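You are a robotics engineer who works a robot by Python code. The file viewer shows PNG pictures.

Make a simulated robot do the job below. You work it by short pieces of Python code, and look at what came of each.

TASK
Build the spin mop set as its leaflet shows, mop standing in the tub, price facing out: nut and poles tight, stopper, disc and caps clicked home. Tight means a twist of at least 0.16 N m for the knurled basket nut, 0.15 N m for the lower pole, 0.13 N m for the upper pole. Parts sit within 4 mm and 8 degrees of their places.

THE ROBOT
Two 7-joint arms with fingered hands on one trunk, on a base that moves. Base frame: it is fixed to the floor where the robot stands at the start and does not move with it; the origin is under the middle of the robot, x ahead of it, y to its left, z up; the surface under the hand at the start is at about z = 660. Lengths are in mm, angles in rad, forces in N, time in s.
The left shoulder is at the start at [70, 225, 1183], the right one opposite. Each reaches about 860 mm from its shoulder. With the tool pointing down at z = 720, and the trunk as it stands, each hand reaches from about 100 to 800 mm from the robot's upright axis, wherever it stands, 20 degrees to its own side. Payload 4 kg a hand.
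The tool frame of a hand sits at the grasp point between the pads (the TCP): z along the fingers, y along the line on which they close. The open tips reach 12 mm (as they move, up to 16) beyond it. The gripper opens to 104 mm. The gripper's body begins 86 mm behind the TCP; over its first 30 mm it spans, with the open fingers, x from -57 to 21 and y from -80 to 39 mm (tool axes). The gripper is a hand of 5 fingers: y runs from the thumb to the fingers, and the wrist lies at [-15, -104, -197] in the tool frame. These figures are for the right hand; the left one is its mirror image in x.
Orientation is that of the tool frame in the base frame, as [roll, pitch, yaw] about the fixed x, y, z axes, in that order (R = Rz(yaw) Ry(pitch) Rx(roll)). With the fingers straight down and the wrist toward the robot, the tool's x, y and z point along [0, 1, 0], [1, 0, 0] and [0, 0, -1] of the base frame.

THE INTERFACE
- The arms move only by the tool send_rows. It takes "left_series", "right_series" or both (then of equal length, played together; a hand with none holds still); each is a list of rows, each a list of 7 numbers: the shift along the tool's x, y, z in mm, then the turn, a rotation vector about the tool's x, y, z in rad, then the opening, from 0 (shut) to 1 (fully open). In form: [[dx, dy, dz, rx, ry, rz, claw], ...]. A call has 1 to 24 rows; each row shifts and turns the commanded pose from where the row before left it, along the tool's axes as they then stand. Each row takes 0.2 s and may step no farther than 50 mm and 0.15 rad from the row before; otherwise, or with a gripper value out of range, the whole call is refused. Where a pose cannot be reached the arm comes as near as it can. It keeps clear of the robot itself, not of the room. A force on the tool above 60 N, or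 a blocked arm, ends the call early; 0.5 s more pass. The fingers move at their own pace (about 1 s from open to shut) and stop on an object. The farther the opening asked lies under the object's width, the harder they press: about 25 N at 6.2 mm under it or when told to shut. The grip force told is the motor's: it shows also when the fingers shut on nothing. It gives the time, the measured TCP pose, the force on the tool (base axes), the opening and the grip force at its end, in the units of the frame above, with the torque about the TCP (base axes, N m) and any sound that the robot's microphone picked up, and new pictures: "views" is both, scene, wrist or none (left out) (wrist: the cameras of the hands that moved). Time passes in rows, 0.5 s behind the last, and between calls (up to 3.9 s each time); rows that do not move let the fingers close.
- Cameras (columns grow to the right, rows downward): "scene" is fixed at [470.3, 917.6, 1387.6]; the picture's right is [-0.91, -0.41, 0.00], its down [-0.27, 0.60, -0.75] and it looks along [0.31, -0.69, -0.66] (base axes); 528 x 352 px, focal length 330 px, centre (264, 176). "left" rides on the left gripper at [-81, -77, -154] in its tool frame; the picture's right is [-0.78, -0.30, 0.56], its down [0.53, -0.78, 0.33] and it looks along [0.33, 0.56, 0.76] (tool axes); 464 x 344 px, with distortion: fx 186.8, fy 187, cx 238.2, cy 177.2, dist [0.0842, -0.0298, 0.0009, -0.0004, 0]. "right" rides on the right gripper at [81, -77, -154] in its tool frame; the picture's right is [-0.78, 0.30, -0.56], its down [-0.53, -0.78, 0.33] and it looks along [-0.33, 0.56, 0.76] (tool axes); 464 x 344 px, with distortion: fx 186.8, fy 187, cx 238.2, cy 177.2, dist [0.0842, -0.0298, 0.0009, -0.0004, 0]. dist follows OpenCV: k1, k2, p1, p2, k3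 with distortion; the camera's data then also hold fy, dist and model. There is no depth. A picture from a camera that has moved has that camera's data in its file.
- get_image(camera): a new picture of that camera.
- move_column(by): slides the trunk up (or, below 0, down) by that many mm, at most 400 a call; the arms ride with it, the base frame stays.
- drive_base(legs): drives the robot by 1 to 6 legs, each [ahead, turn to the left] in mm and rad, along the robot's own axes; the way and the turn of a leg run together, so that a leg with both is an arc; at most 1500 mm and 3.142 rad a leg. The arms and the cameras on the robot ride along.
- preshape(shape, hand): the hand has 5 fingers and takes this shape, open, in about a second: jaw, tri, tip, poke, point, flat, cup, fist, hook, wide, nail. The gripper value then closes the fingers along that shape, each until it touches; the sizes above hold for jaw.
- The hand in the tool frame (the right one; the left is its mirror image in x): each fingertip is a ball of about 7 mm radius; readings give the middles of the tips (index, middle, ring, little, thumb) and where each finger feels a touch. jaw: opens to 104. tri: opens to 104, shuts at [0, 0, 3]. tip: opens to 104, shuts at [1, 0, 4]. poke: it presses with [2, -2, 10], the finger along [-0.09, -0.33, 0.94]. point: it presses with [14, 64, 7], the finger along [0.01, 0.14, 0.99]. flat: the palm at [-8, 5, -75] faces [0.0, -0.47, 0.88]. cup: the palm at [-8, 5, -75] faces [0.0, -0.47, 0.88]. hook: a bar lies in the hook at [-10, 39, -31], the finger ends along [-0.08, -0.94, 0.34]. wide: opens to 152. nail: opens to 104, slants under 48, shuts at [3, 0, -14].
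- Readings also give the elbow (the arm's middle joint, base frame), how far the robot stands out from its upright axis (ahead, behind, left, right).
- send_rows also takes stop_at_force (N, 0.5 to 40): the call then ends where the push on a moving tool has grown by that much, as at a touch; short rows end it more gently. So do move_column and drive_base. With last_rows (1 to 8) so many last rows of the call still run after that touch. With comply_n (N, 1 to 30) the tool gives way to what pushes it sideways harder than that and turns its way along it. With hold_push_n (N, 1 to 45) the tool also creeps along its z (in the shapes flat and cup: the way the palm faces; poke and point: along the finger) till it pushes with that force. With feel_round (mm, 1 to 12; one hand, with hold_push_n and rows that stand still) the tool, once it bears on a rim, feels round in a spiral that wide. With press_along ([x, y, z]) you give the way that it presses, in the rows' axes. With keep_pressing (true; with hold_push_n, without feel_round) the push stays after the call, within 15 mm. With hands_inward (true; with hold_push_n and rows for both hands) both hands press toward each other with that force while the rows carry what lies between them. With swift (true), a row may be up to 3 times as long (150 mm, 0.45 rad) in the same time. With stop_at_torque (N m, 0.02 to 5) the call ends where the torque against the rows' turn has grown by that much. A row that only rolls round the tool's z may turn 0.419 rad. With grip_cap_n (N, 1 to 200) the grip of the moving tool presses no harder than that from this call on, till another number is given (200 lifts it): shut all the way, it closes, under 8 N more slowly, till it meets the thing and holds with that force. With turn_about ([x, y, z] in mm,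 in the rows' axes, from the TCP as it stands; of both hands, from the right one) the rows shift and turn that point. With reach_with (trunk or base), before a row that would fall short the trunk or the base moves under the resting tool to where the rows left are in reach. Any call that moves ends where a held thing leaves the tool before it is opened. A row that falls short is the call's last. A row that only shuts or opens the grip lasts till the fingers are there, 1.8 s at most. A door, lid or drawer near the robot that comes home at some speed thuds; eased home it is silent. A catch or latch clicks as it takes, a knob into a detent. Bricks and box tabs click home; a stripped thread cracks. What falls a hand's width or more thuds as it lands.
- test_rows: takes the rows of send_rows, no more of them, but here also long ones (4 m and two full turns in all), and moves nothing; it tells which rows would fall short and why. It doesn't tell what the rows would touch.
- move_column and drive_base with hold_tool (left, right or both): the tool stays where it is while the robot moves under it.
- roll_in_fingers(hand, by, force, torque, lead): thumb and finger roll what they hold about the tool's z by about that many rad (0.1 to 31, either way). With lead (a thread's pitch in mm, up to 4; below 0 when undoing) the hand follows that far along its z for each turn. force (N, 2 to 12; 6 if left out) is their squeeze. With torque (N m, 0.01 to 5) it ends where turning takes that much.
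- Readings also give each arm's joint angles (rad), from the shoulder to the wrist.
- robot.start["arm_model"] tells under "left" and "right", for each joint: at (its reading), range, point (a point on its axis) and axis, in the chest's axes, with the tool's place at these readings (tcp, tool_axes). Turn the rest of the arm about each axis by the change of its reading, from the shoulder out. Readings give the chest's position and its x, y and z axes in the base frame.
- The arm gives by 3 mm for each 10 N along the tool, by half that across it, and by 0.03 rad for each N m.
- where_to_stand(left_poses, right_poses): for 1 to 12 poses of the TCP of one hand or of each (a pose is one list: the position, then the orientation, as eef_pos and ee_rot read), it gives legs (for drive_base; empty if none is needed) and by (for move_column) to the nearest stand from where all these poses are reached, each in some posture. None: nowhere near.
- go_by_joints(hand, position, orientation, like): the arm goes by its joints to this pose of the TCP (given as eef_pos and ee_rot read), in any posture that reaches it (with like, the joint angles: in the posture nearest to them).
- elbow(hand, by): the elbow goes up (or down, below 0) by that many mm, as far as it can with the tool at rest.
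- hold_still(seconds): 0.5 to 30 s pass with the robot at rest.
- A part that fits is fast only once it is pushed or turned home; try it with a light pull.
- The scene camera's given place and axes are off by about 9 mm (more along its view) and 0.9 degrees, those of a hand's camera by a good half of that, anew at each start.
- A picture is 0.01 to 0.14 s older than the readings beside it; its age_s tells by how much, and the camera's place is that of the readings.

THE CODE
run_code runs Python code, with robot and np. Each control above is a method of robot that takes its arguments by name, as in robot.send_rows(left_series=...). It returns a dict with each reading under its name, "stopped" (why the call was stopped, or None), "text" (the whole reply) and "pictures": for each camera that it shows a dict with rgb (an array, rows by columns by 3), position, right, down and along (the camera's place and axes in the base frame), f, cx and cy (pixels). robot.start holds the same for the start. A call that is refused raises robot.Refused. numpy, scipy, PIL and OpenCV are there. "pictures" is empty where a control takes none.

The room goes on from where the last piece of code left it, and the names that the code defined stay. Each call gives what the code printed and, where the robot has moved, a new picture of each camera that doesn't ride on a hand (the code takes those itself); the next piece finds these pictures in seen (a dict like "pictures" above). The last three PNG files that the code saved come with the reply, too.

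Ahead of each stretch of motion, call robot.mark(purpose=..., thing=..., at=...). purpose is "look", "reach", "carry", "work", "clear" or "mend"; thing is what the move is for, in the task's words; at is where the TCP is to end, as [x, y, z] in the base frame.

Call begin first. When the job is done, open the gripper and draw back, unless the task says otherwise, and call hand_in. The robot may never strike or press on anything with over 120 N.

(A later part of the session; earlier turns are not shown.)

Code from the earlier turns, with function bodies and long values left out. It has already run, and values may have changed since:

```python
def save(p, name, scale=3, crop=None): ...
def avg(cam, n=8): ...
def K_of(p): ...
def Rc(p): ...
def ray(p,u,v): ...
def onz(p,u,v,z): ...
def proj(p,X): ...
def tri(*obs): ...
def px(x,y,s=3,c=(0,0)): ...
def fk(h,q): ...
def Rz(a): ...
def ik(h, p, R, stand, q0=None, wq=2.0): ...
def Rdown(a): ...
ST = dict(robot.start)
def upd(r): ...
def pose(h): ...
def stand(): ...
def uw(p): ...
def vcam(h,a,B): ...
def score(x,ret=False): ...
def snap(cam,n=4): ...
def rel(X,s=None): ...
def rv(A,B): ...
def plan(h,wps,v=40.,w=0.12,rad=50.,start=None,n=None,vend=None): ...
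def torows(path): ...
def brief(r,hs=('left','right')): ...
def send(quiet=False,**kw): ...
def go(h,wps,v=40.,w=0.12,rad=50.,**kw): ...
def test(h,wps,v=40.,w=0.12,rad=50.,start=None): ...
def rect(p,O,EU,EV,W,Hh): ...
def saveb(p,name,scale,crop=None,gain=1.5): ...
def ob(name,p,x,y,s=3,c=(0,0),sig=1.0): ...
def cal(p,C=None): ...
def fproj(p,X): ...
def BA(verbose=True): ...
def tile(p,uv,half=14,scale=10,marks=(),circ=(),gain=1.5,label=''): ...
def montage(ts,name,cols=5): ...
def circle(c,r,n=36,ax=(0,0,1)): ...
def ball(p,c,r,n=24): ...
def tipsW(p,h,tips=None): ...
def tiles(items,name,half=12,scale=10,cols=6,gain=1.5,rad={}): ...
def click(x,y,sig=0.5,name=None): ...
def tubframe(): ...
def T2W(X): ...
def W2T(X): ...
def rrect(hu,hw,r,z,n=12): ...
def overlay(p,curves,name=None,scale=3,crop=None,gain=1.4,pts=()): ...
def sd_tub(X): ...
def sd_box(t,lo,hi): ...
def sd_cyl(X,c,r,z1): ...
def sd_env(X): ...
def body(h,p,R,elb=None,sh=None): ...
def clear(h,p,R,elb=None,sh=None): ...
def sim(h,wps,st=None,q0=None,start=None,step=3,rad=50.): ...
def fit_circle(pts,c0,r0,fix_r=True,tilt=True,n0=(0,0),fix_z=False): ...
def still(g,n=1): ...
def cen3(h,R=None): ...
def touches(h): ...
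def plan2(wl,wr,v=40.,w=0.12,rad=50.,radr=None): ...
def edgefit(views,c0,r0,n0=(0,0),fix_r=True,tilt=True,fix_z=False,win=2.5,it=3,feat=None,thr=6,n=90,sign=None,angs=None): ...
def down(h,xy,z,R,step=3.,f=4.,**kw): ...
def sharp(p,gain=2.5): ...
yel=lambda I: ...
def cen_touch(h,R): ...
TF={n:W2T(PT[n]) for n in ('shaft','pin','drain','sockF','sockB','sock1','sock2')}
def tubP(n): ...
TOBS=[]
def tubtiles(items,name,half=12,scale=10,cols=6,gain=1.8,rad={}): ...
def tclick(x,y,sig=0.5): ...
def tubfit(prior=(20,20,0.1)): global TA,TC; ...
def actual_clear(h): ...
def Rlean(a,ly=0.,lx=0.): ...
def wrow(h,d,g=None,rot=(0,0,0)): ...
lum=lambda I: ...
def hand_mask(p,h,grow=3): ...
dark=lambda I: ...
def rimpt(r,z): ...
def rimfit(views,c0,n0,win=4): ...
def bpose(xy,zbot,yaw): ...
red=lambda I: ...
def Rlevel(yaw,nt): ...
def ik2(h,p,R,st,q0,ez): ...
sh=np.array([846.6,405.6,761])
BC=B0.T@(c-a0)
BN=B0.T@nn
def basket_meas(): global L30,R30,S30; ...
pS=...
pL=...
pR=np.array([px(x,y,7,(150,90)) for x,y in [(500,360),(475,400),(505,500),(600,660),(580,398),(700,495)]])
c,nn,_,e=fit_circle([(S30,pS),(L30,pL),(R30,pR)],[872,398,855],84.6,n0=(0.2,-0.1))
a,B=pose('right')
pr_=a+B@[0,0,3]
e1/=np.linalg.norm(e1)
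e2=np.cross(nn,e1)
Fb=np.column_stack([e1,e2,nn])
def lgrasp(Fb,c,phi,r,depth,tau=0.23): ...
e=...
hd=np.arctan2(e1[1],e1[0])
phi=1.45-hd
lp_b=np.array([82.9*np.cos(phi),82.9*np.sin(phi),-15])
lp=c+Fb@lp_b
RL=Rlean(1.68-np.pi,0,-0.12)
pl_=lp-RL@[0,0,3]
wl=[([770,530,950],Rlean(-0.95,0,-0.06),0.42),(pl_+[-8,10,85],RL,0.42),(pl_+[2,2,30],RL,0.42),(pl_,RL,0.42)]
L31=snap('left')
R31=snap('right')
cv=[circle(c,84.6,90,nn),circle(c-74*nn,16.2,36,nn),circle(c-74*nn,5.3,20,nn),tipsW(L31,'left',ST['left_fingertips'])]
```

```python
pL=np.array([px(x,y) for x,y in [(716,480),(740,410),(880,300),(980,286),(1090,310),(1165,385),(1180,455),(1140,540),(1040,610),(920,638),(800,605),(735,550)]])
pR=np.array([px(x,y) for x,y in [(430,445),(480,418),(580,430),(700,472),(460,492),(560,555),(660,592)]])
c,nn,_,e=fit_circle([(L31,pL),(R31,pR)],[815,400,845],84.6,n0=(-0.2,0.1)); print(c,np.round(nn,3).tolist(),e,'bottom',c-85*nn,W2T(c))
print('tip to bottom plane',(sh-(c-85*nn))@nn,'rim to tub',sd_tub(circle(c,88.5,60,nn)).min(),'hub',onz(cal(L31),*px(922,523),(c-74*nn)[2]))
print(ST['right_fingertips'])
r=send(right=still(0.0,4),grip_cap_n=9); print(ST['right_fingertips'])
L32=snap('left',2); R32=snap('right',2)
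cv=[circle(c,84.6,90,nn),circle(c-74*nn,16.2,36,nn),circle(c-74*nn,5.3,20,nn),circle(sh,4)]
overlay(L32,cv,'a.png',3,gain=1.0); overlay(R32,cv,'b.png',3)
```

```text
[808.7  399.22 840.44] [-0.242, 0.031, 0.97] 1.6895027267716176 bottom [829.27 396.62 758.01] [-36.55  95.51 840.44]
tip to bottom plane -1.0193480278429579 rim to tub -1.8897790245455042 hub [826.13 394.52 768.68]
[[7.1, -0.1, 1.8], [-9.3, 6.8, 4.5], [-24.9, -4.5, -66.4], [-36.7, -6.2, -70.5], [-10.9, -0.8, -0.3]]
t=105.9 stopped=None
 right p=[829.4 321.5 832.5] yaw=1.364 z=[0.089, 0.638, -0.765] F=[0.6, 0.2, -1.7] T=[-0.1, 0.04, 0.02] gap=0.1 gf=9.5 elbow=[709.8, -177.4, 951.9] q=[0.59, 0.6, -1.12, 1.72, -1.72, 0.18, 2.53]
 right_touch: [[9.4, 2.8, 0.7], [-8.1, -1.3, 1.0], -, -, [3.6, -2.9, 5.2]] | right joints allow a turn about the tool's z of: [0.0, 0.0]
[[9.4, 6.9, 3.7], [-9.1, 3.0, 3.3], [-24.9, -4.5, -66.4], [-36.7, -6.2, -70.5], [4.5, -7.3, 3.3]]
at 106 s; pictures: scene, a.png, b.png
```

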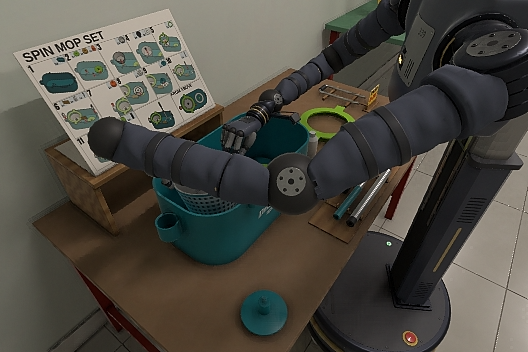

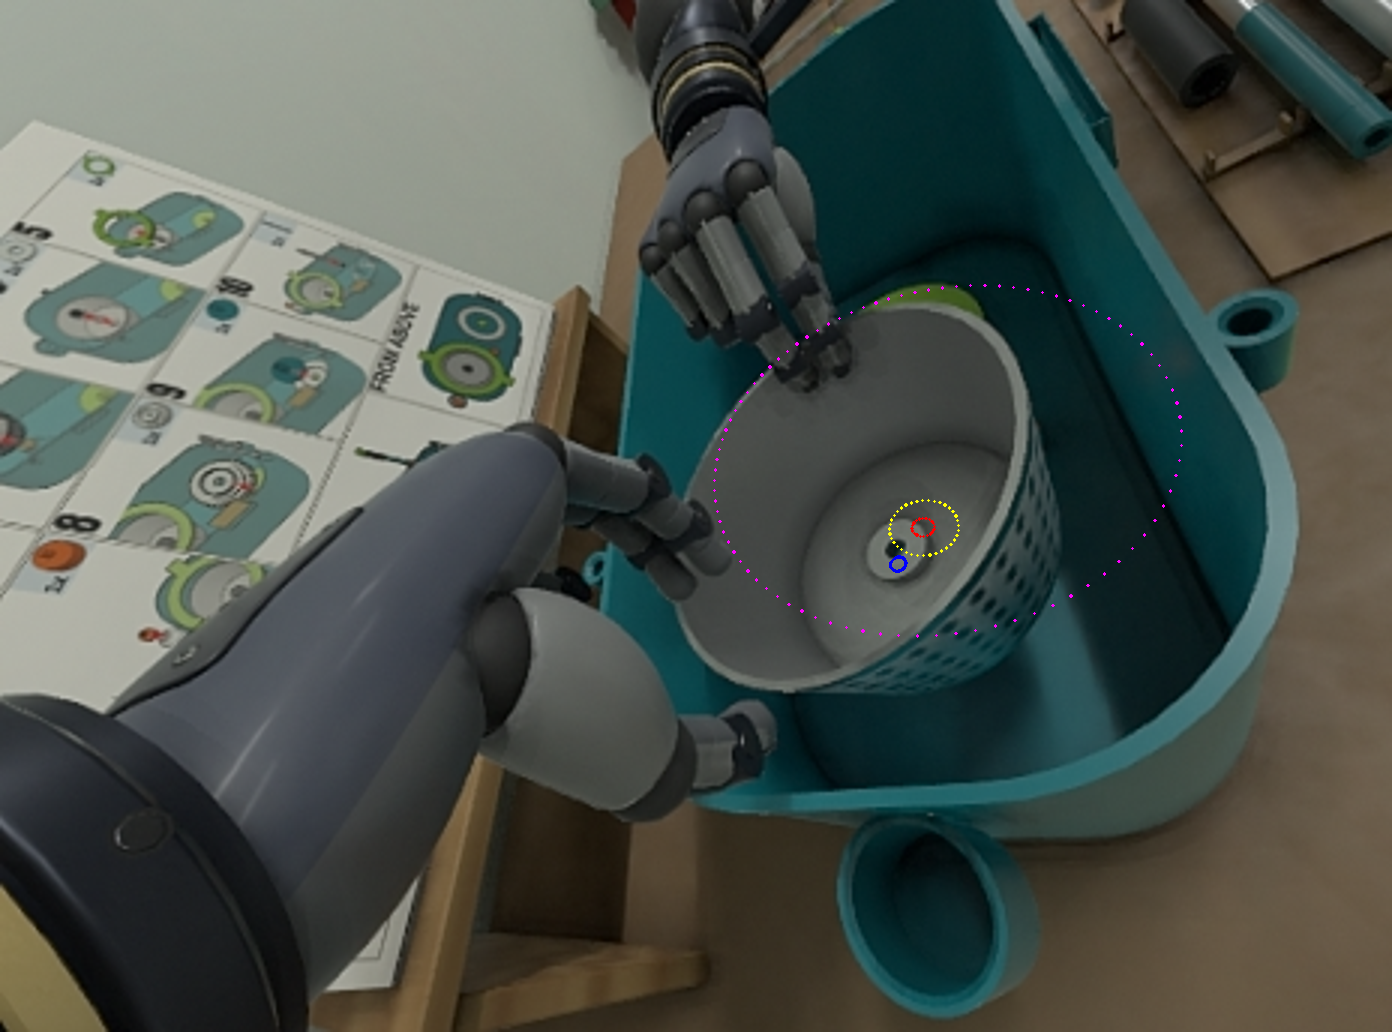

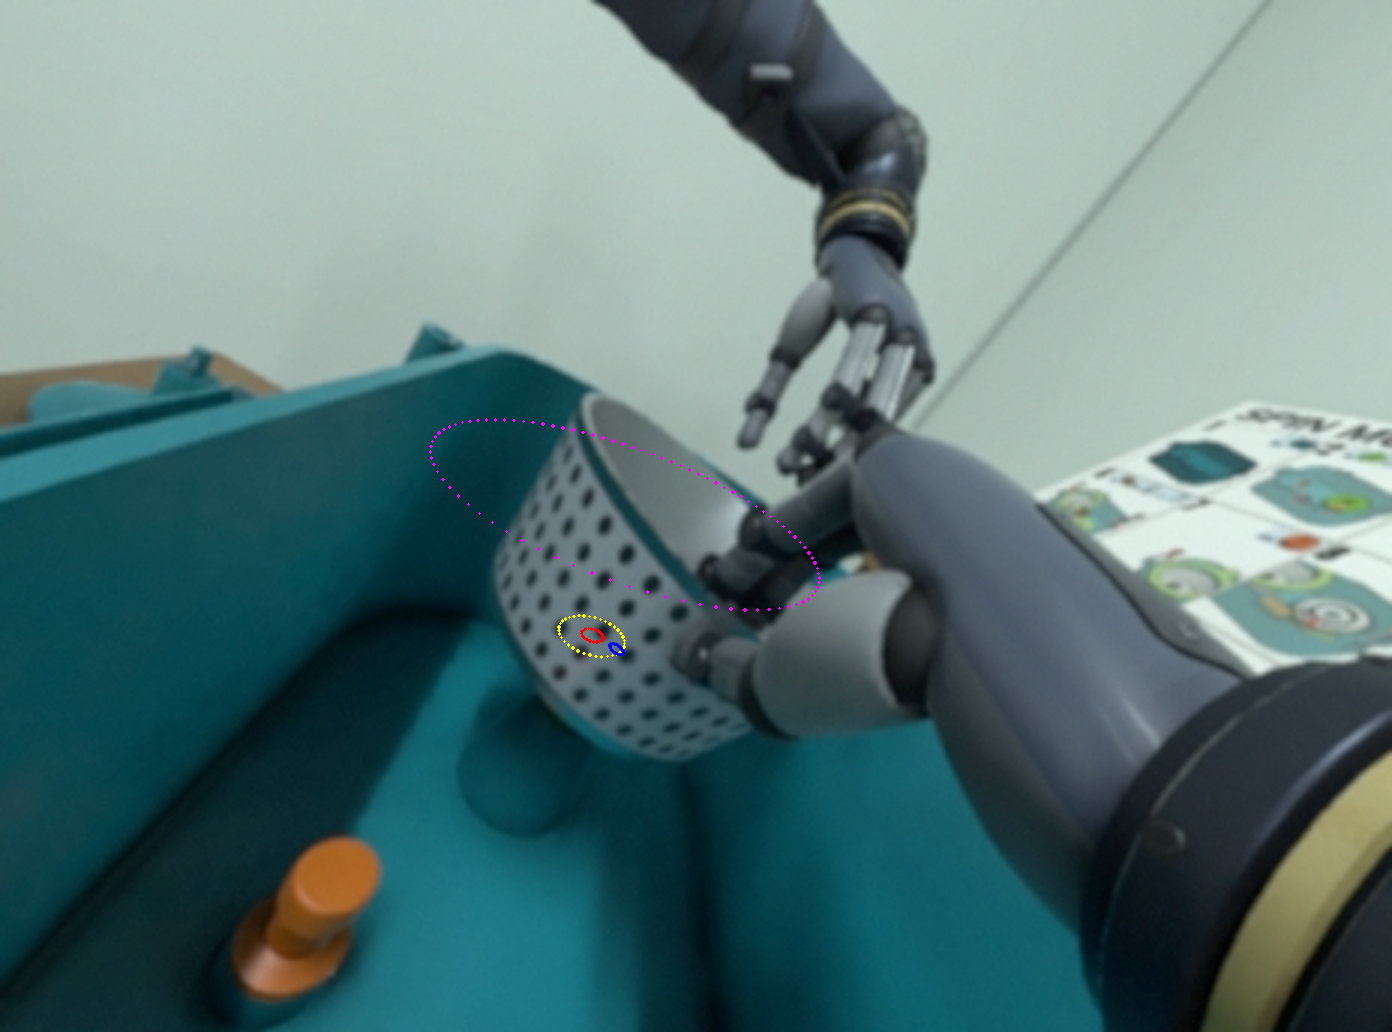

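```python
r=upd(robot.hold_still(seconds=1.0)); brief(r,('right',)); print(ST['right_fingertips'])
L33=snap('left',3); R33=snap('right',3)
print(np.abs(L33['rgb']-L32['rgb'])[95:235,220:360].mean())
overlay(L33,[circle(sh,4),circle(sh+[0,0,11],5.3)],'a.png',8,(210,85,370,245),gain=1.3); saveb(R33,'b.png',8,(150,115,290,265))
```

```text
t=106.9 stopped=None
 right p=[829.6 321.3 832.5] yaw=1.364 z=[0.089, 0.638, -0.765] F=[-0.4, -0.1, -2.0] T=[-0.07, 0.04, 0.01] gap=0.1 gf=8.8 elbow=[709.8, -177.4, 951.9] q=[0.59, 0.6, -1.12, 1.72, -1.72, 0.18, 2.53]
 right_touch: [[10.2, 2.9, 0.5], [-7.5, -1.3, 1.2], -, -, [2.0, -3.1, 4.7]]
[[9.1, 5.8, 4.1], [-9.2, 4.2, 3.3], [-24.9, -4.5, -66.4], [-36.7, -6.2, -70.5], [2.7, -7.8, 3.0]]
8.583287981859408
at 107 s; pictures: scene, a.png, b.png
```

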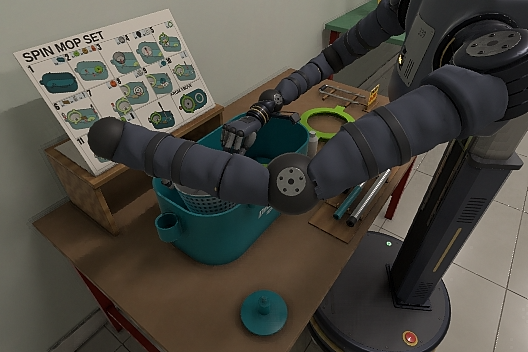

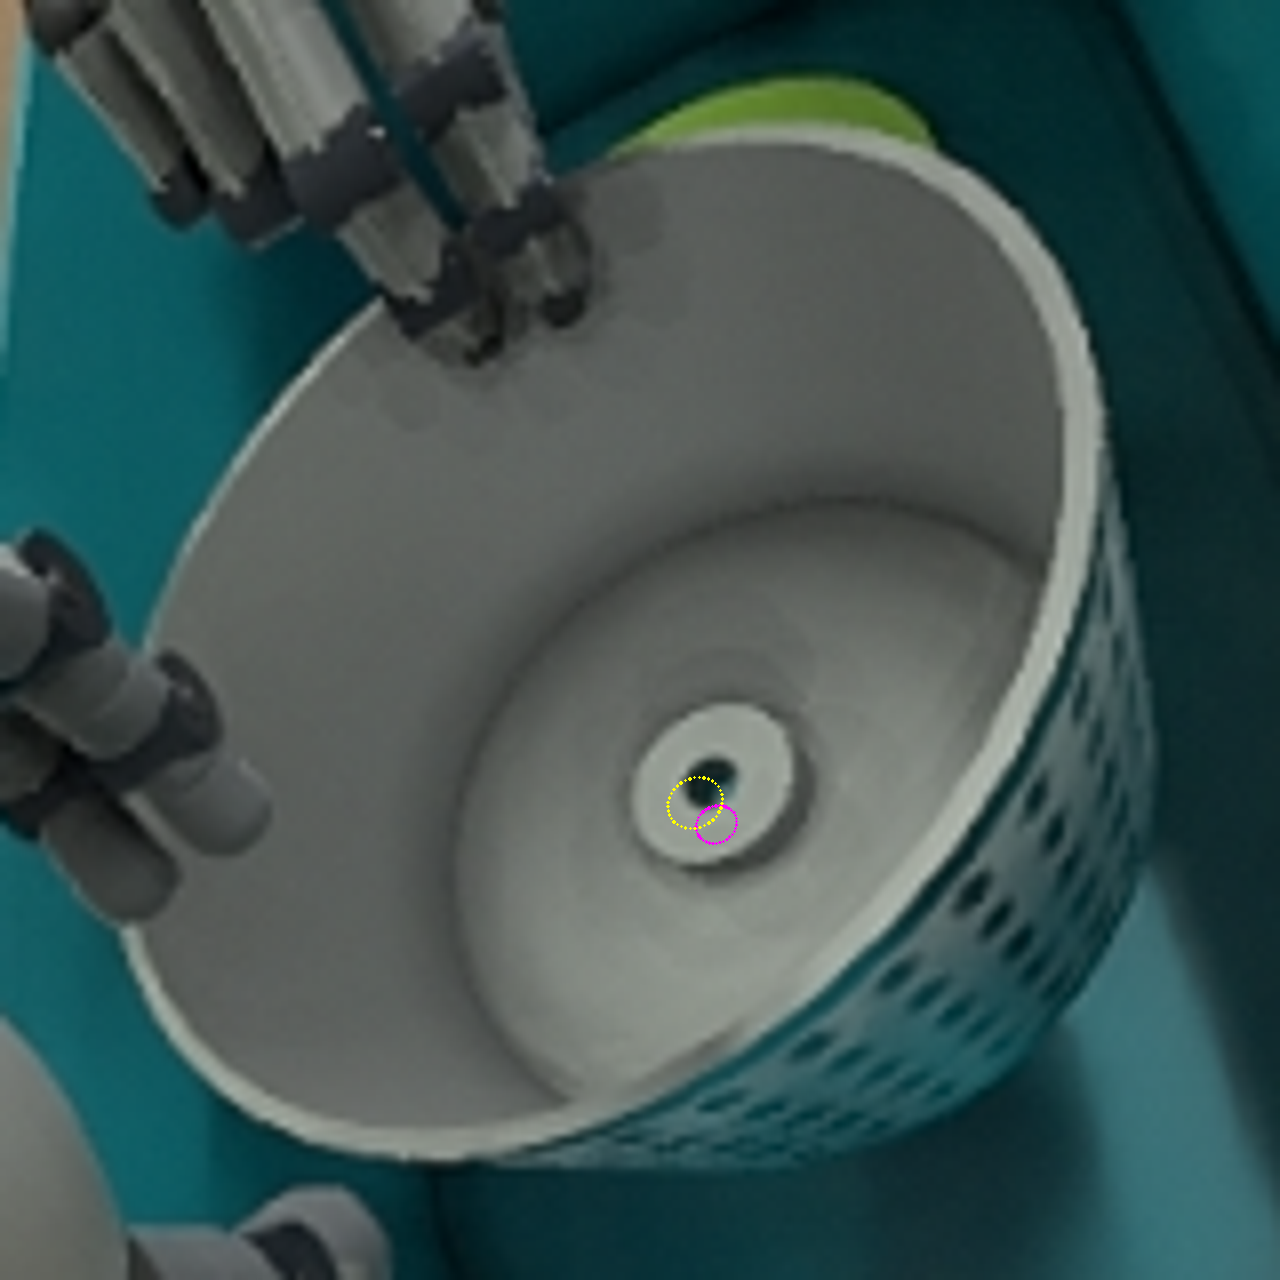

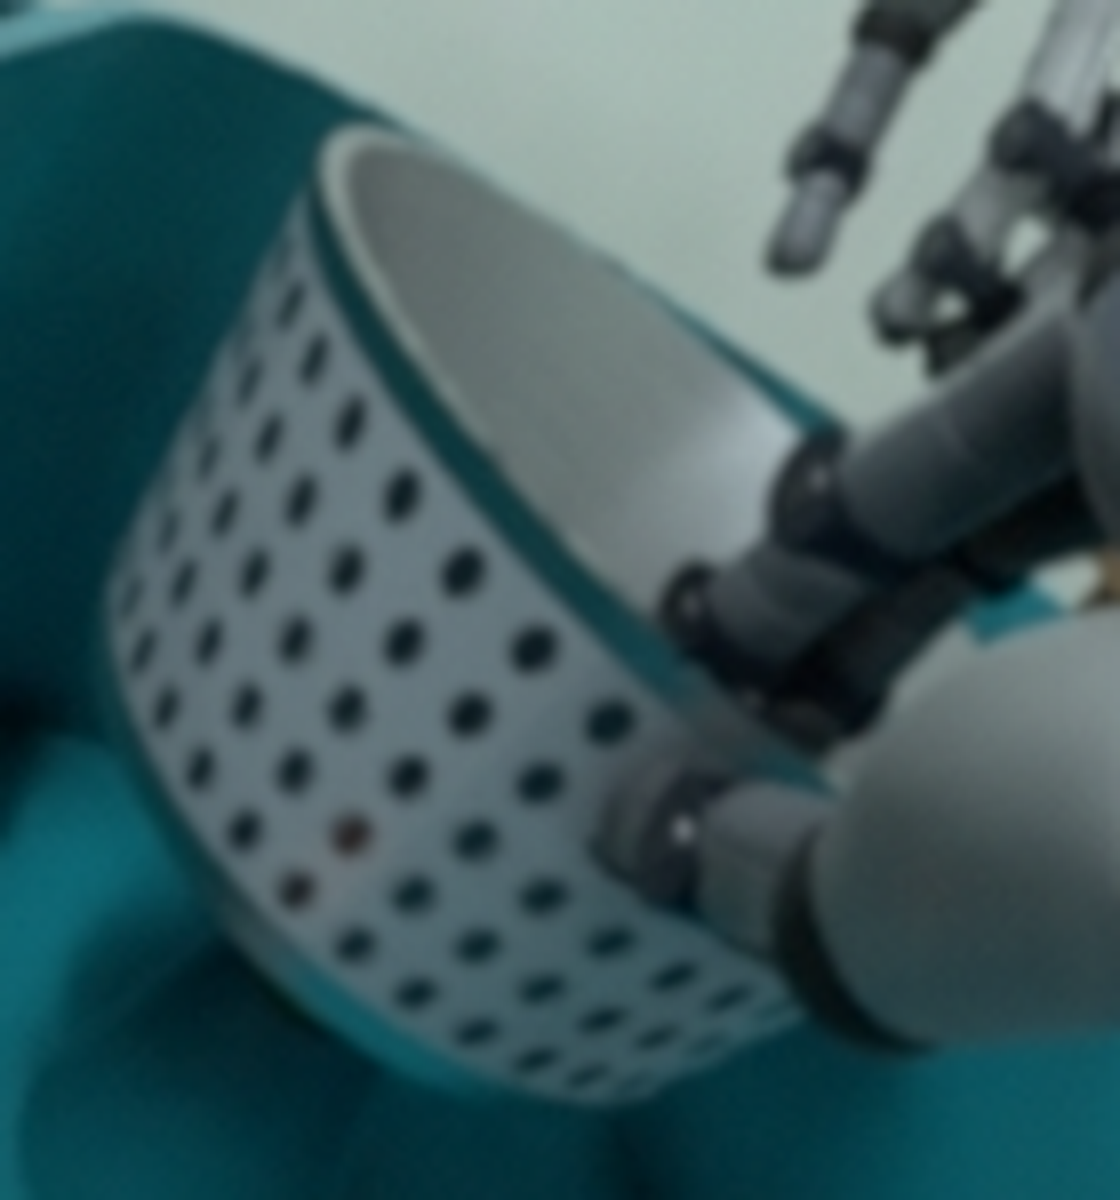

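```python
pL=np.array([px(x,y,8,(210,85)) for x,y in [(770,140),(930,180),(1030,290),(1063,440),(1030,630),(930,800),(760,985),(600,1092),(420,1128),(250,1085),(145,940),(200,560),(330,360),(640,163)]])
pR=np.array([px(x,y,8,(150,115)) for x,y in [(375,148),(350,185),(385,285),(470,415),(620,590),(470,188),(620,285),(760,405)]])
c,nn,_,e=fit_circle([(L33,pL),(R33,pR)],[850,400,848],84.6); print(c,np.round(nn,3).tolist(),e,'bottom',c-85*nn,W2T(c))
print('tip to bottom plane',(sh-(c-85*nn))@nn,'hub',onz(cal(L33),*px(710,782,8,(210,85)),(c-74*nn)[2]),c-74*nn)
tubtiles([('sockF',L33),('sockB',L33),('drain',R33),('sockF',R33)],'a.png',24,8,4,rad={'sockF':[6,11],'sockB':[6,11],'drain':[16.3]})
```

```text
[850.52 399.03 846.78] [0.128, -0.074, 0.989] 1.1698851463853994 bottom [839.63 405.33 762.72] [  4.45 103.75 846.78]
tip to bottom plane -0.8295116542674773 hub [842.18 403.9  773.6 ] [841.04 404.51 773.6 ]
at 107 s; pictures: a.png
```

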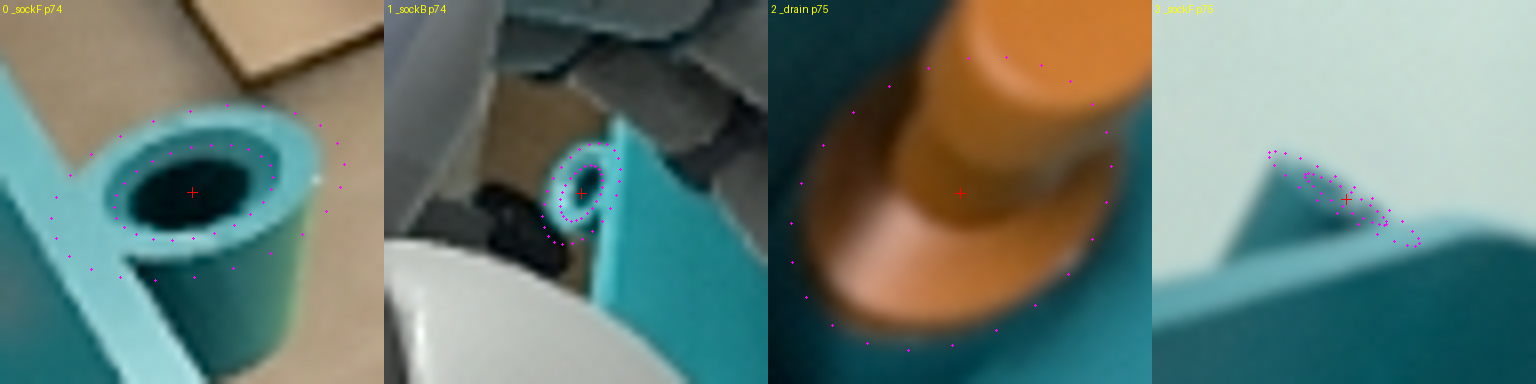

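```python
a,B=pose('right'); pr_=a+B@[0,0,3]
def bframe(c,nn):
    e1=(c-pr_)-((c-pr_)@nn)*nn; e1/=np.linalg.norm(e1); return np.column_stack([e1,np.cross(nn,e1),nn])
Fb=bframe(c,nn); hd=np.arctan2(Fb[1,0],Fb[0,0]); phi=1.52-hd
lp=c+Fb@[82.4*np.cos(phi),82.4*np.sin(phi),-17]; RL=Rlean(1.52-np.pi,0,-0.2); pl_=lp-RL@[0,0,3]; print(hd,lp)
wl=[(pl_+[2,6,42],RL,0.40),(pl_,RL,0.34)]
sim('left',wl,rad=8,step=1)
r=go('left',wl,v=16,w=0.08,rad=8)
L34=snap('left',3); R34=snap('right',3)
cv=[circle(c,84.6,90,nn),circle(c-74*nn,16.2,36,nn),circle(c-74*nn,5.3,20,nn),tipsW(L34,'left',ST['left_fingertips'])]
overlay(L34,cv,'a.png',5,(150,40,420,290),gain=1.3); overlay(R34,cv,'b.png',7,(130,100,310,265))
```

```text
1.329101754502505 [852.64 482.38 835.57]
[890. 471. 887.] e=0 [ 1.08  0.38 -0.74  0.85  1.59 -1.65 -1.49] elb [ 585.  554. 1049.] [(77, 'palm', 'tub'), (114, 'palm', 'holder')]
[882. 475. 885.] e=0 [ 1.07  0.39 -0.73  0.85  1.61 -1.68 -1.53] elb [ 582.  557. 1048.] [(75, 'palm', 'tub'), (110, 'palm', 'holder')]
[858. 487. 881.] e=0 [ 1.05  0.42 -0.72  0.82  1.65 -1.77 -1.65] elb [ 574.  563. 1045.] [(68, 'palm', 'tub'), (101, 'palm', 'holder')]
[853. 485. 849.] e=0 [ 1.02  0.41 -0.73  0.78  1.64 -1.74 -1.72] elb [ 573.  557. 1034.] [(39, 'palm', 'tub'), (71, 'palm', 'holder')]
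[853. 483. 839.] e=0 [ 1.01  0.4  -0.74  0.76  1.64 -1.73 -1.74] elb [ 573.  554. 1030.] [(30, 'palm', 'tub'), (62, 'palm', 'holder')]
t=108.8 stopped=None
 left p=[851.3 479.9 839.1] yaw=-1.619 z=[-0.012, -0.195, -0.981] F=[0.1, -3.1, 2.6] T=[0.1, -0.03, -0.01] gap=34.9 gf=0.0 elbow=[568.6, 554.3, 1029.4] q=[1.0, 0.4, -0.73, 0.78, 1.63, -1.73, -1.72]
 left_touch: [-, -, -, -, [0.4, -42.4, -19.9]] | right_touch: [[7.4, 1.3, -1.6], [-8.0, 2.5, 1.8], -, -, [-0.2, -3.1, 5.7]] | left joints allow a turn about the tool's z of: [0.524, -3.142]
at 109 s; pictures: scene, a.png, b.png
```

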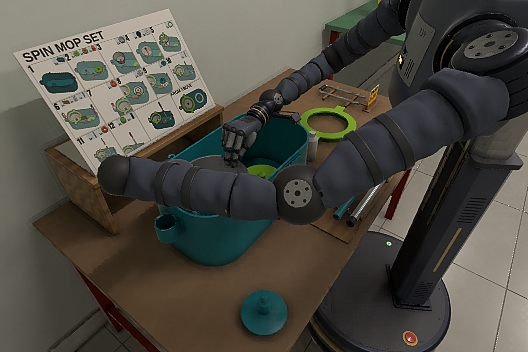

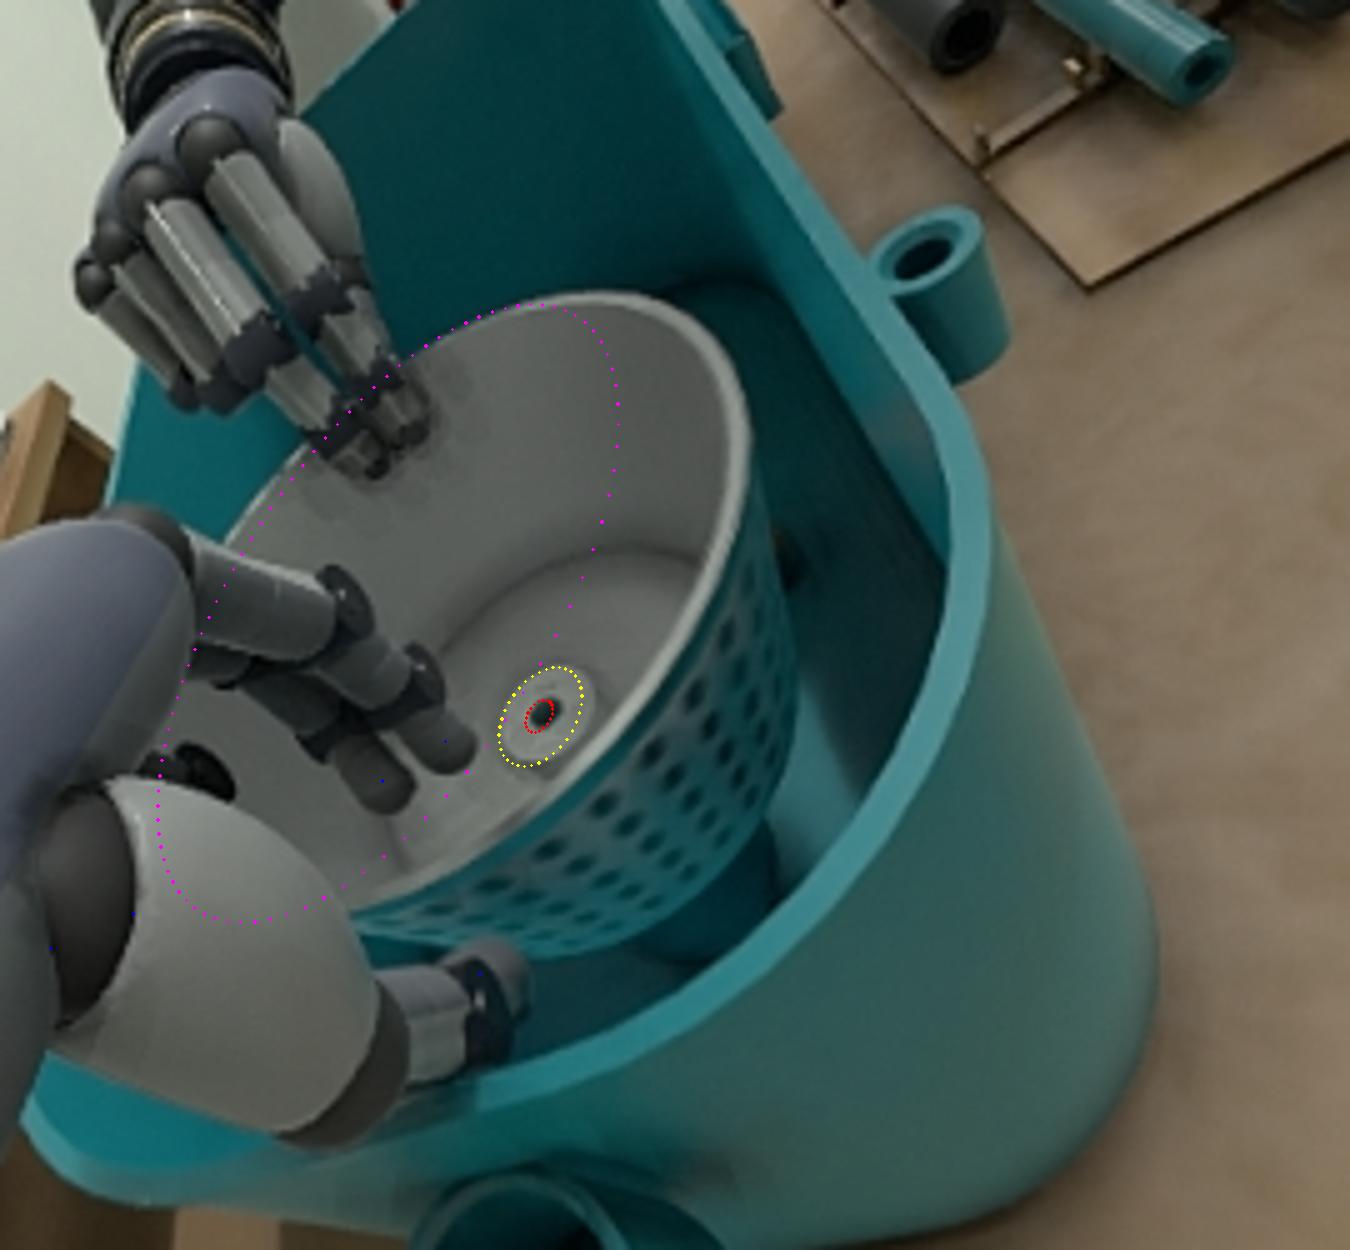

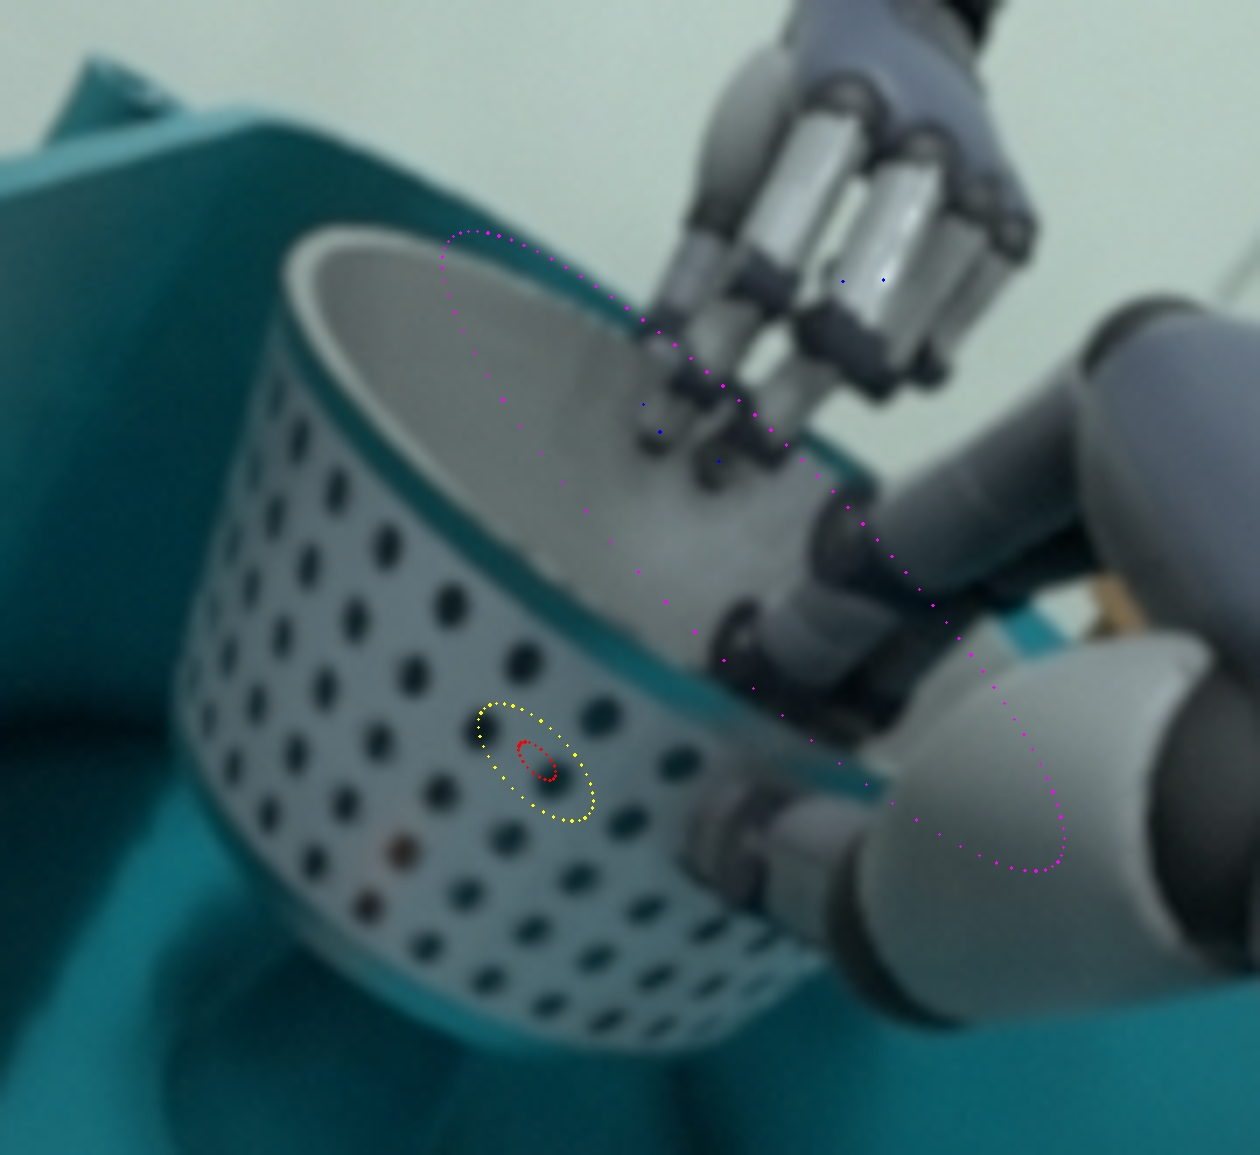

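```python
L35=snap('left');R35=snap('right');S35=snap('scene')
saveb(L35,'a.png',3,gain=1.5); saveb(R35,'b.png',3,gain=1.5); saveb(S35,'c.png',3,gain=1.2)
print(L35['id'],R35['id'],S35['id']); brief(ST)
```

```text
78 79 80
t=108.8 stopped=None
 left p=[851.3 479.9 839.1] yaw=-1.619 z=[-0.012, -0.195, -0.981] F=[0.1, -3.1, 2.6] T=[0.1, -0.03, -0.01] gap=34.9 gf=0.0 elbow=[568.6, 554.3, 1029.4] q=[1.0, 0.4, -0.73, 0.78, 1.63, -1.73, -1.72]
 right p=[829.5 320.2 832.5] yaw=1.363 z=[0.089, 0.641, -0.763] F=[-0.6, 0.4, -0.5] T=[-0.06, 0.01, -0.05] gap=0.1 gf=8.5 elbow=[711.0, -176.1, 954.4] q=[0.59, 0.6, -1.12, 1.72, -1.72, 0.18, 2.53]
 left_touch: [-, -, -, -, [0.4, -42.4, -19.9]] | right_touch: [[7.4, 1.3, -1.6], [-8.0, 2.5, 1.8], -, -, [-0.2, -3.1, 5.7]] | left joints allow a turn about the tool's z of: [0.524, -3.142]
at 109 s; pictures: a.png, b.png, c.png
```

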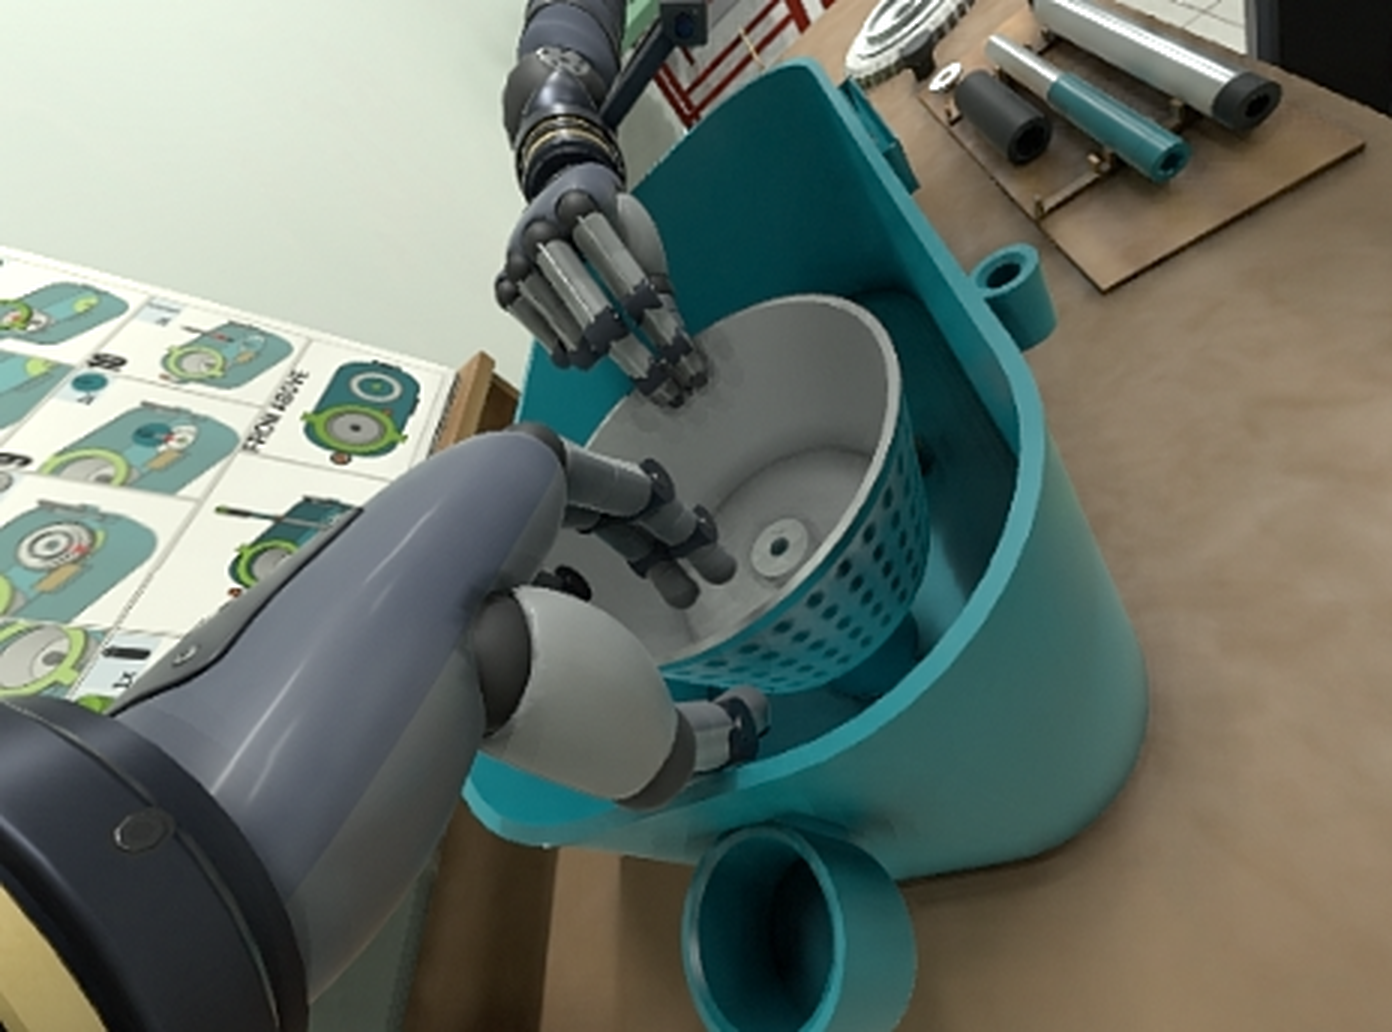

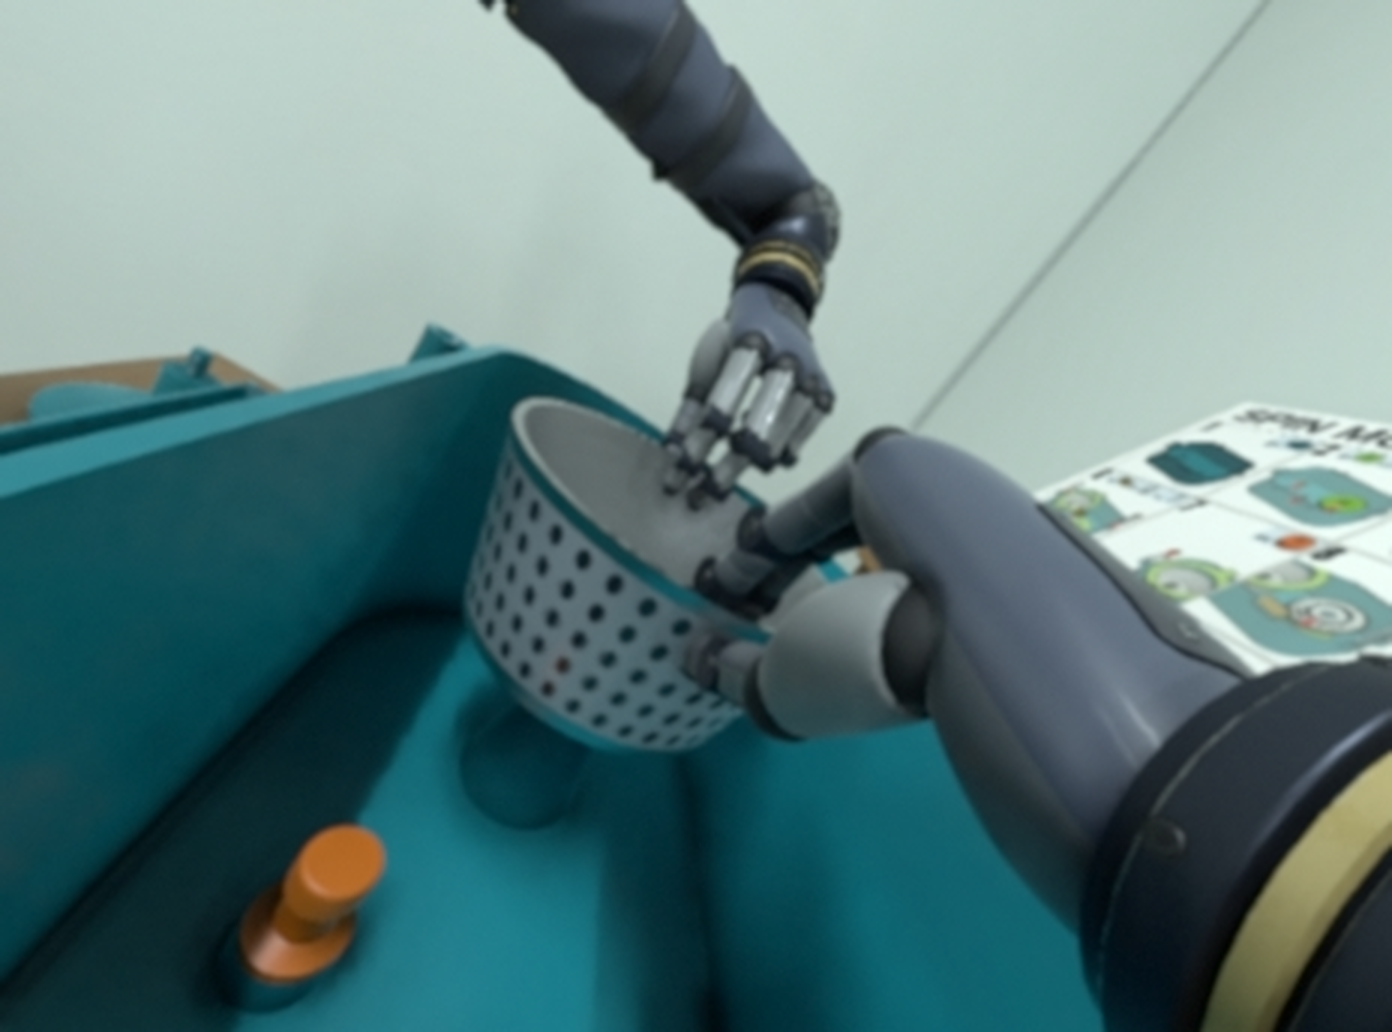

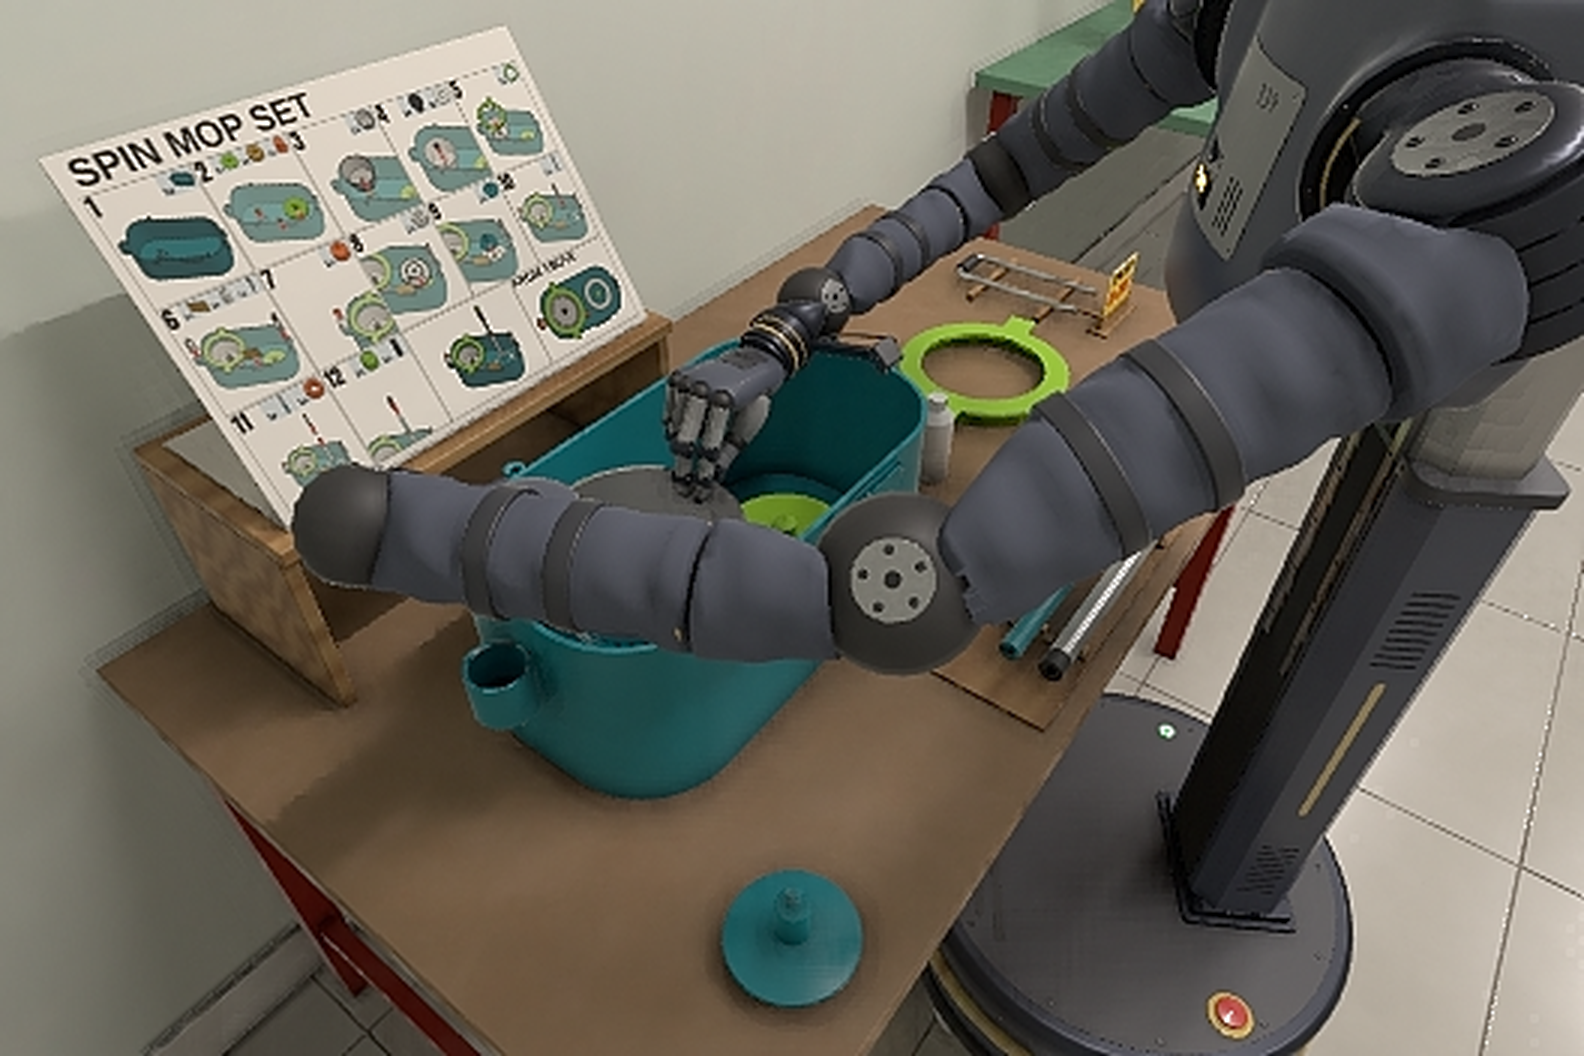

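```python
print(TF)
def tubcurves():
    o=rrect(125,232,90,850) if False else None
TOBS.clear()
tubtiles([('sockF',L35),('sockF',R35),('sockB',S35),('drain',R35),('pin',S35),('shaft',L35)],'a.png',half=14,scale=12,cols=3,rad={'sockF':[5.5,10],'sockB':[5.5,10]})
saveb(L35,'b.png',8,crop=(170,80,330,240),gain=1.5)
saveb(R35,'c.png',8,crop=(140,110,300,270),gain=1.7)
```

```text
{'shaft': array([  0.  , 110.19, 760.94]), 'pin': array([  -0.  , -110.19,  688.87]), 'drain': array([-62.15,  -0.5 , 677.28]), 'sockF': array([-134.49,  109.45,  849.85]), 'sockB': array([133.4 , 110.44, 849.56]), 'sock1': array([ -33.91, -240.4 ,  844.71]), 'sock2': array([  35.16, -240.68,  845.7 ])}
at 109 s; pictures: a.png, b.png, c.png
```

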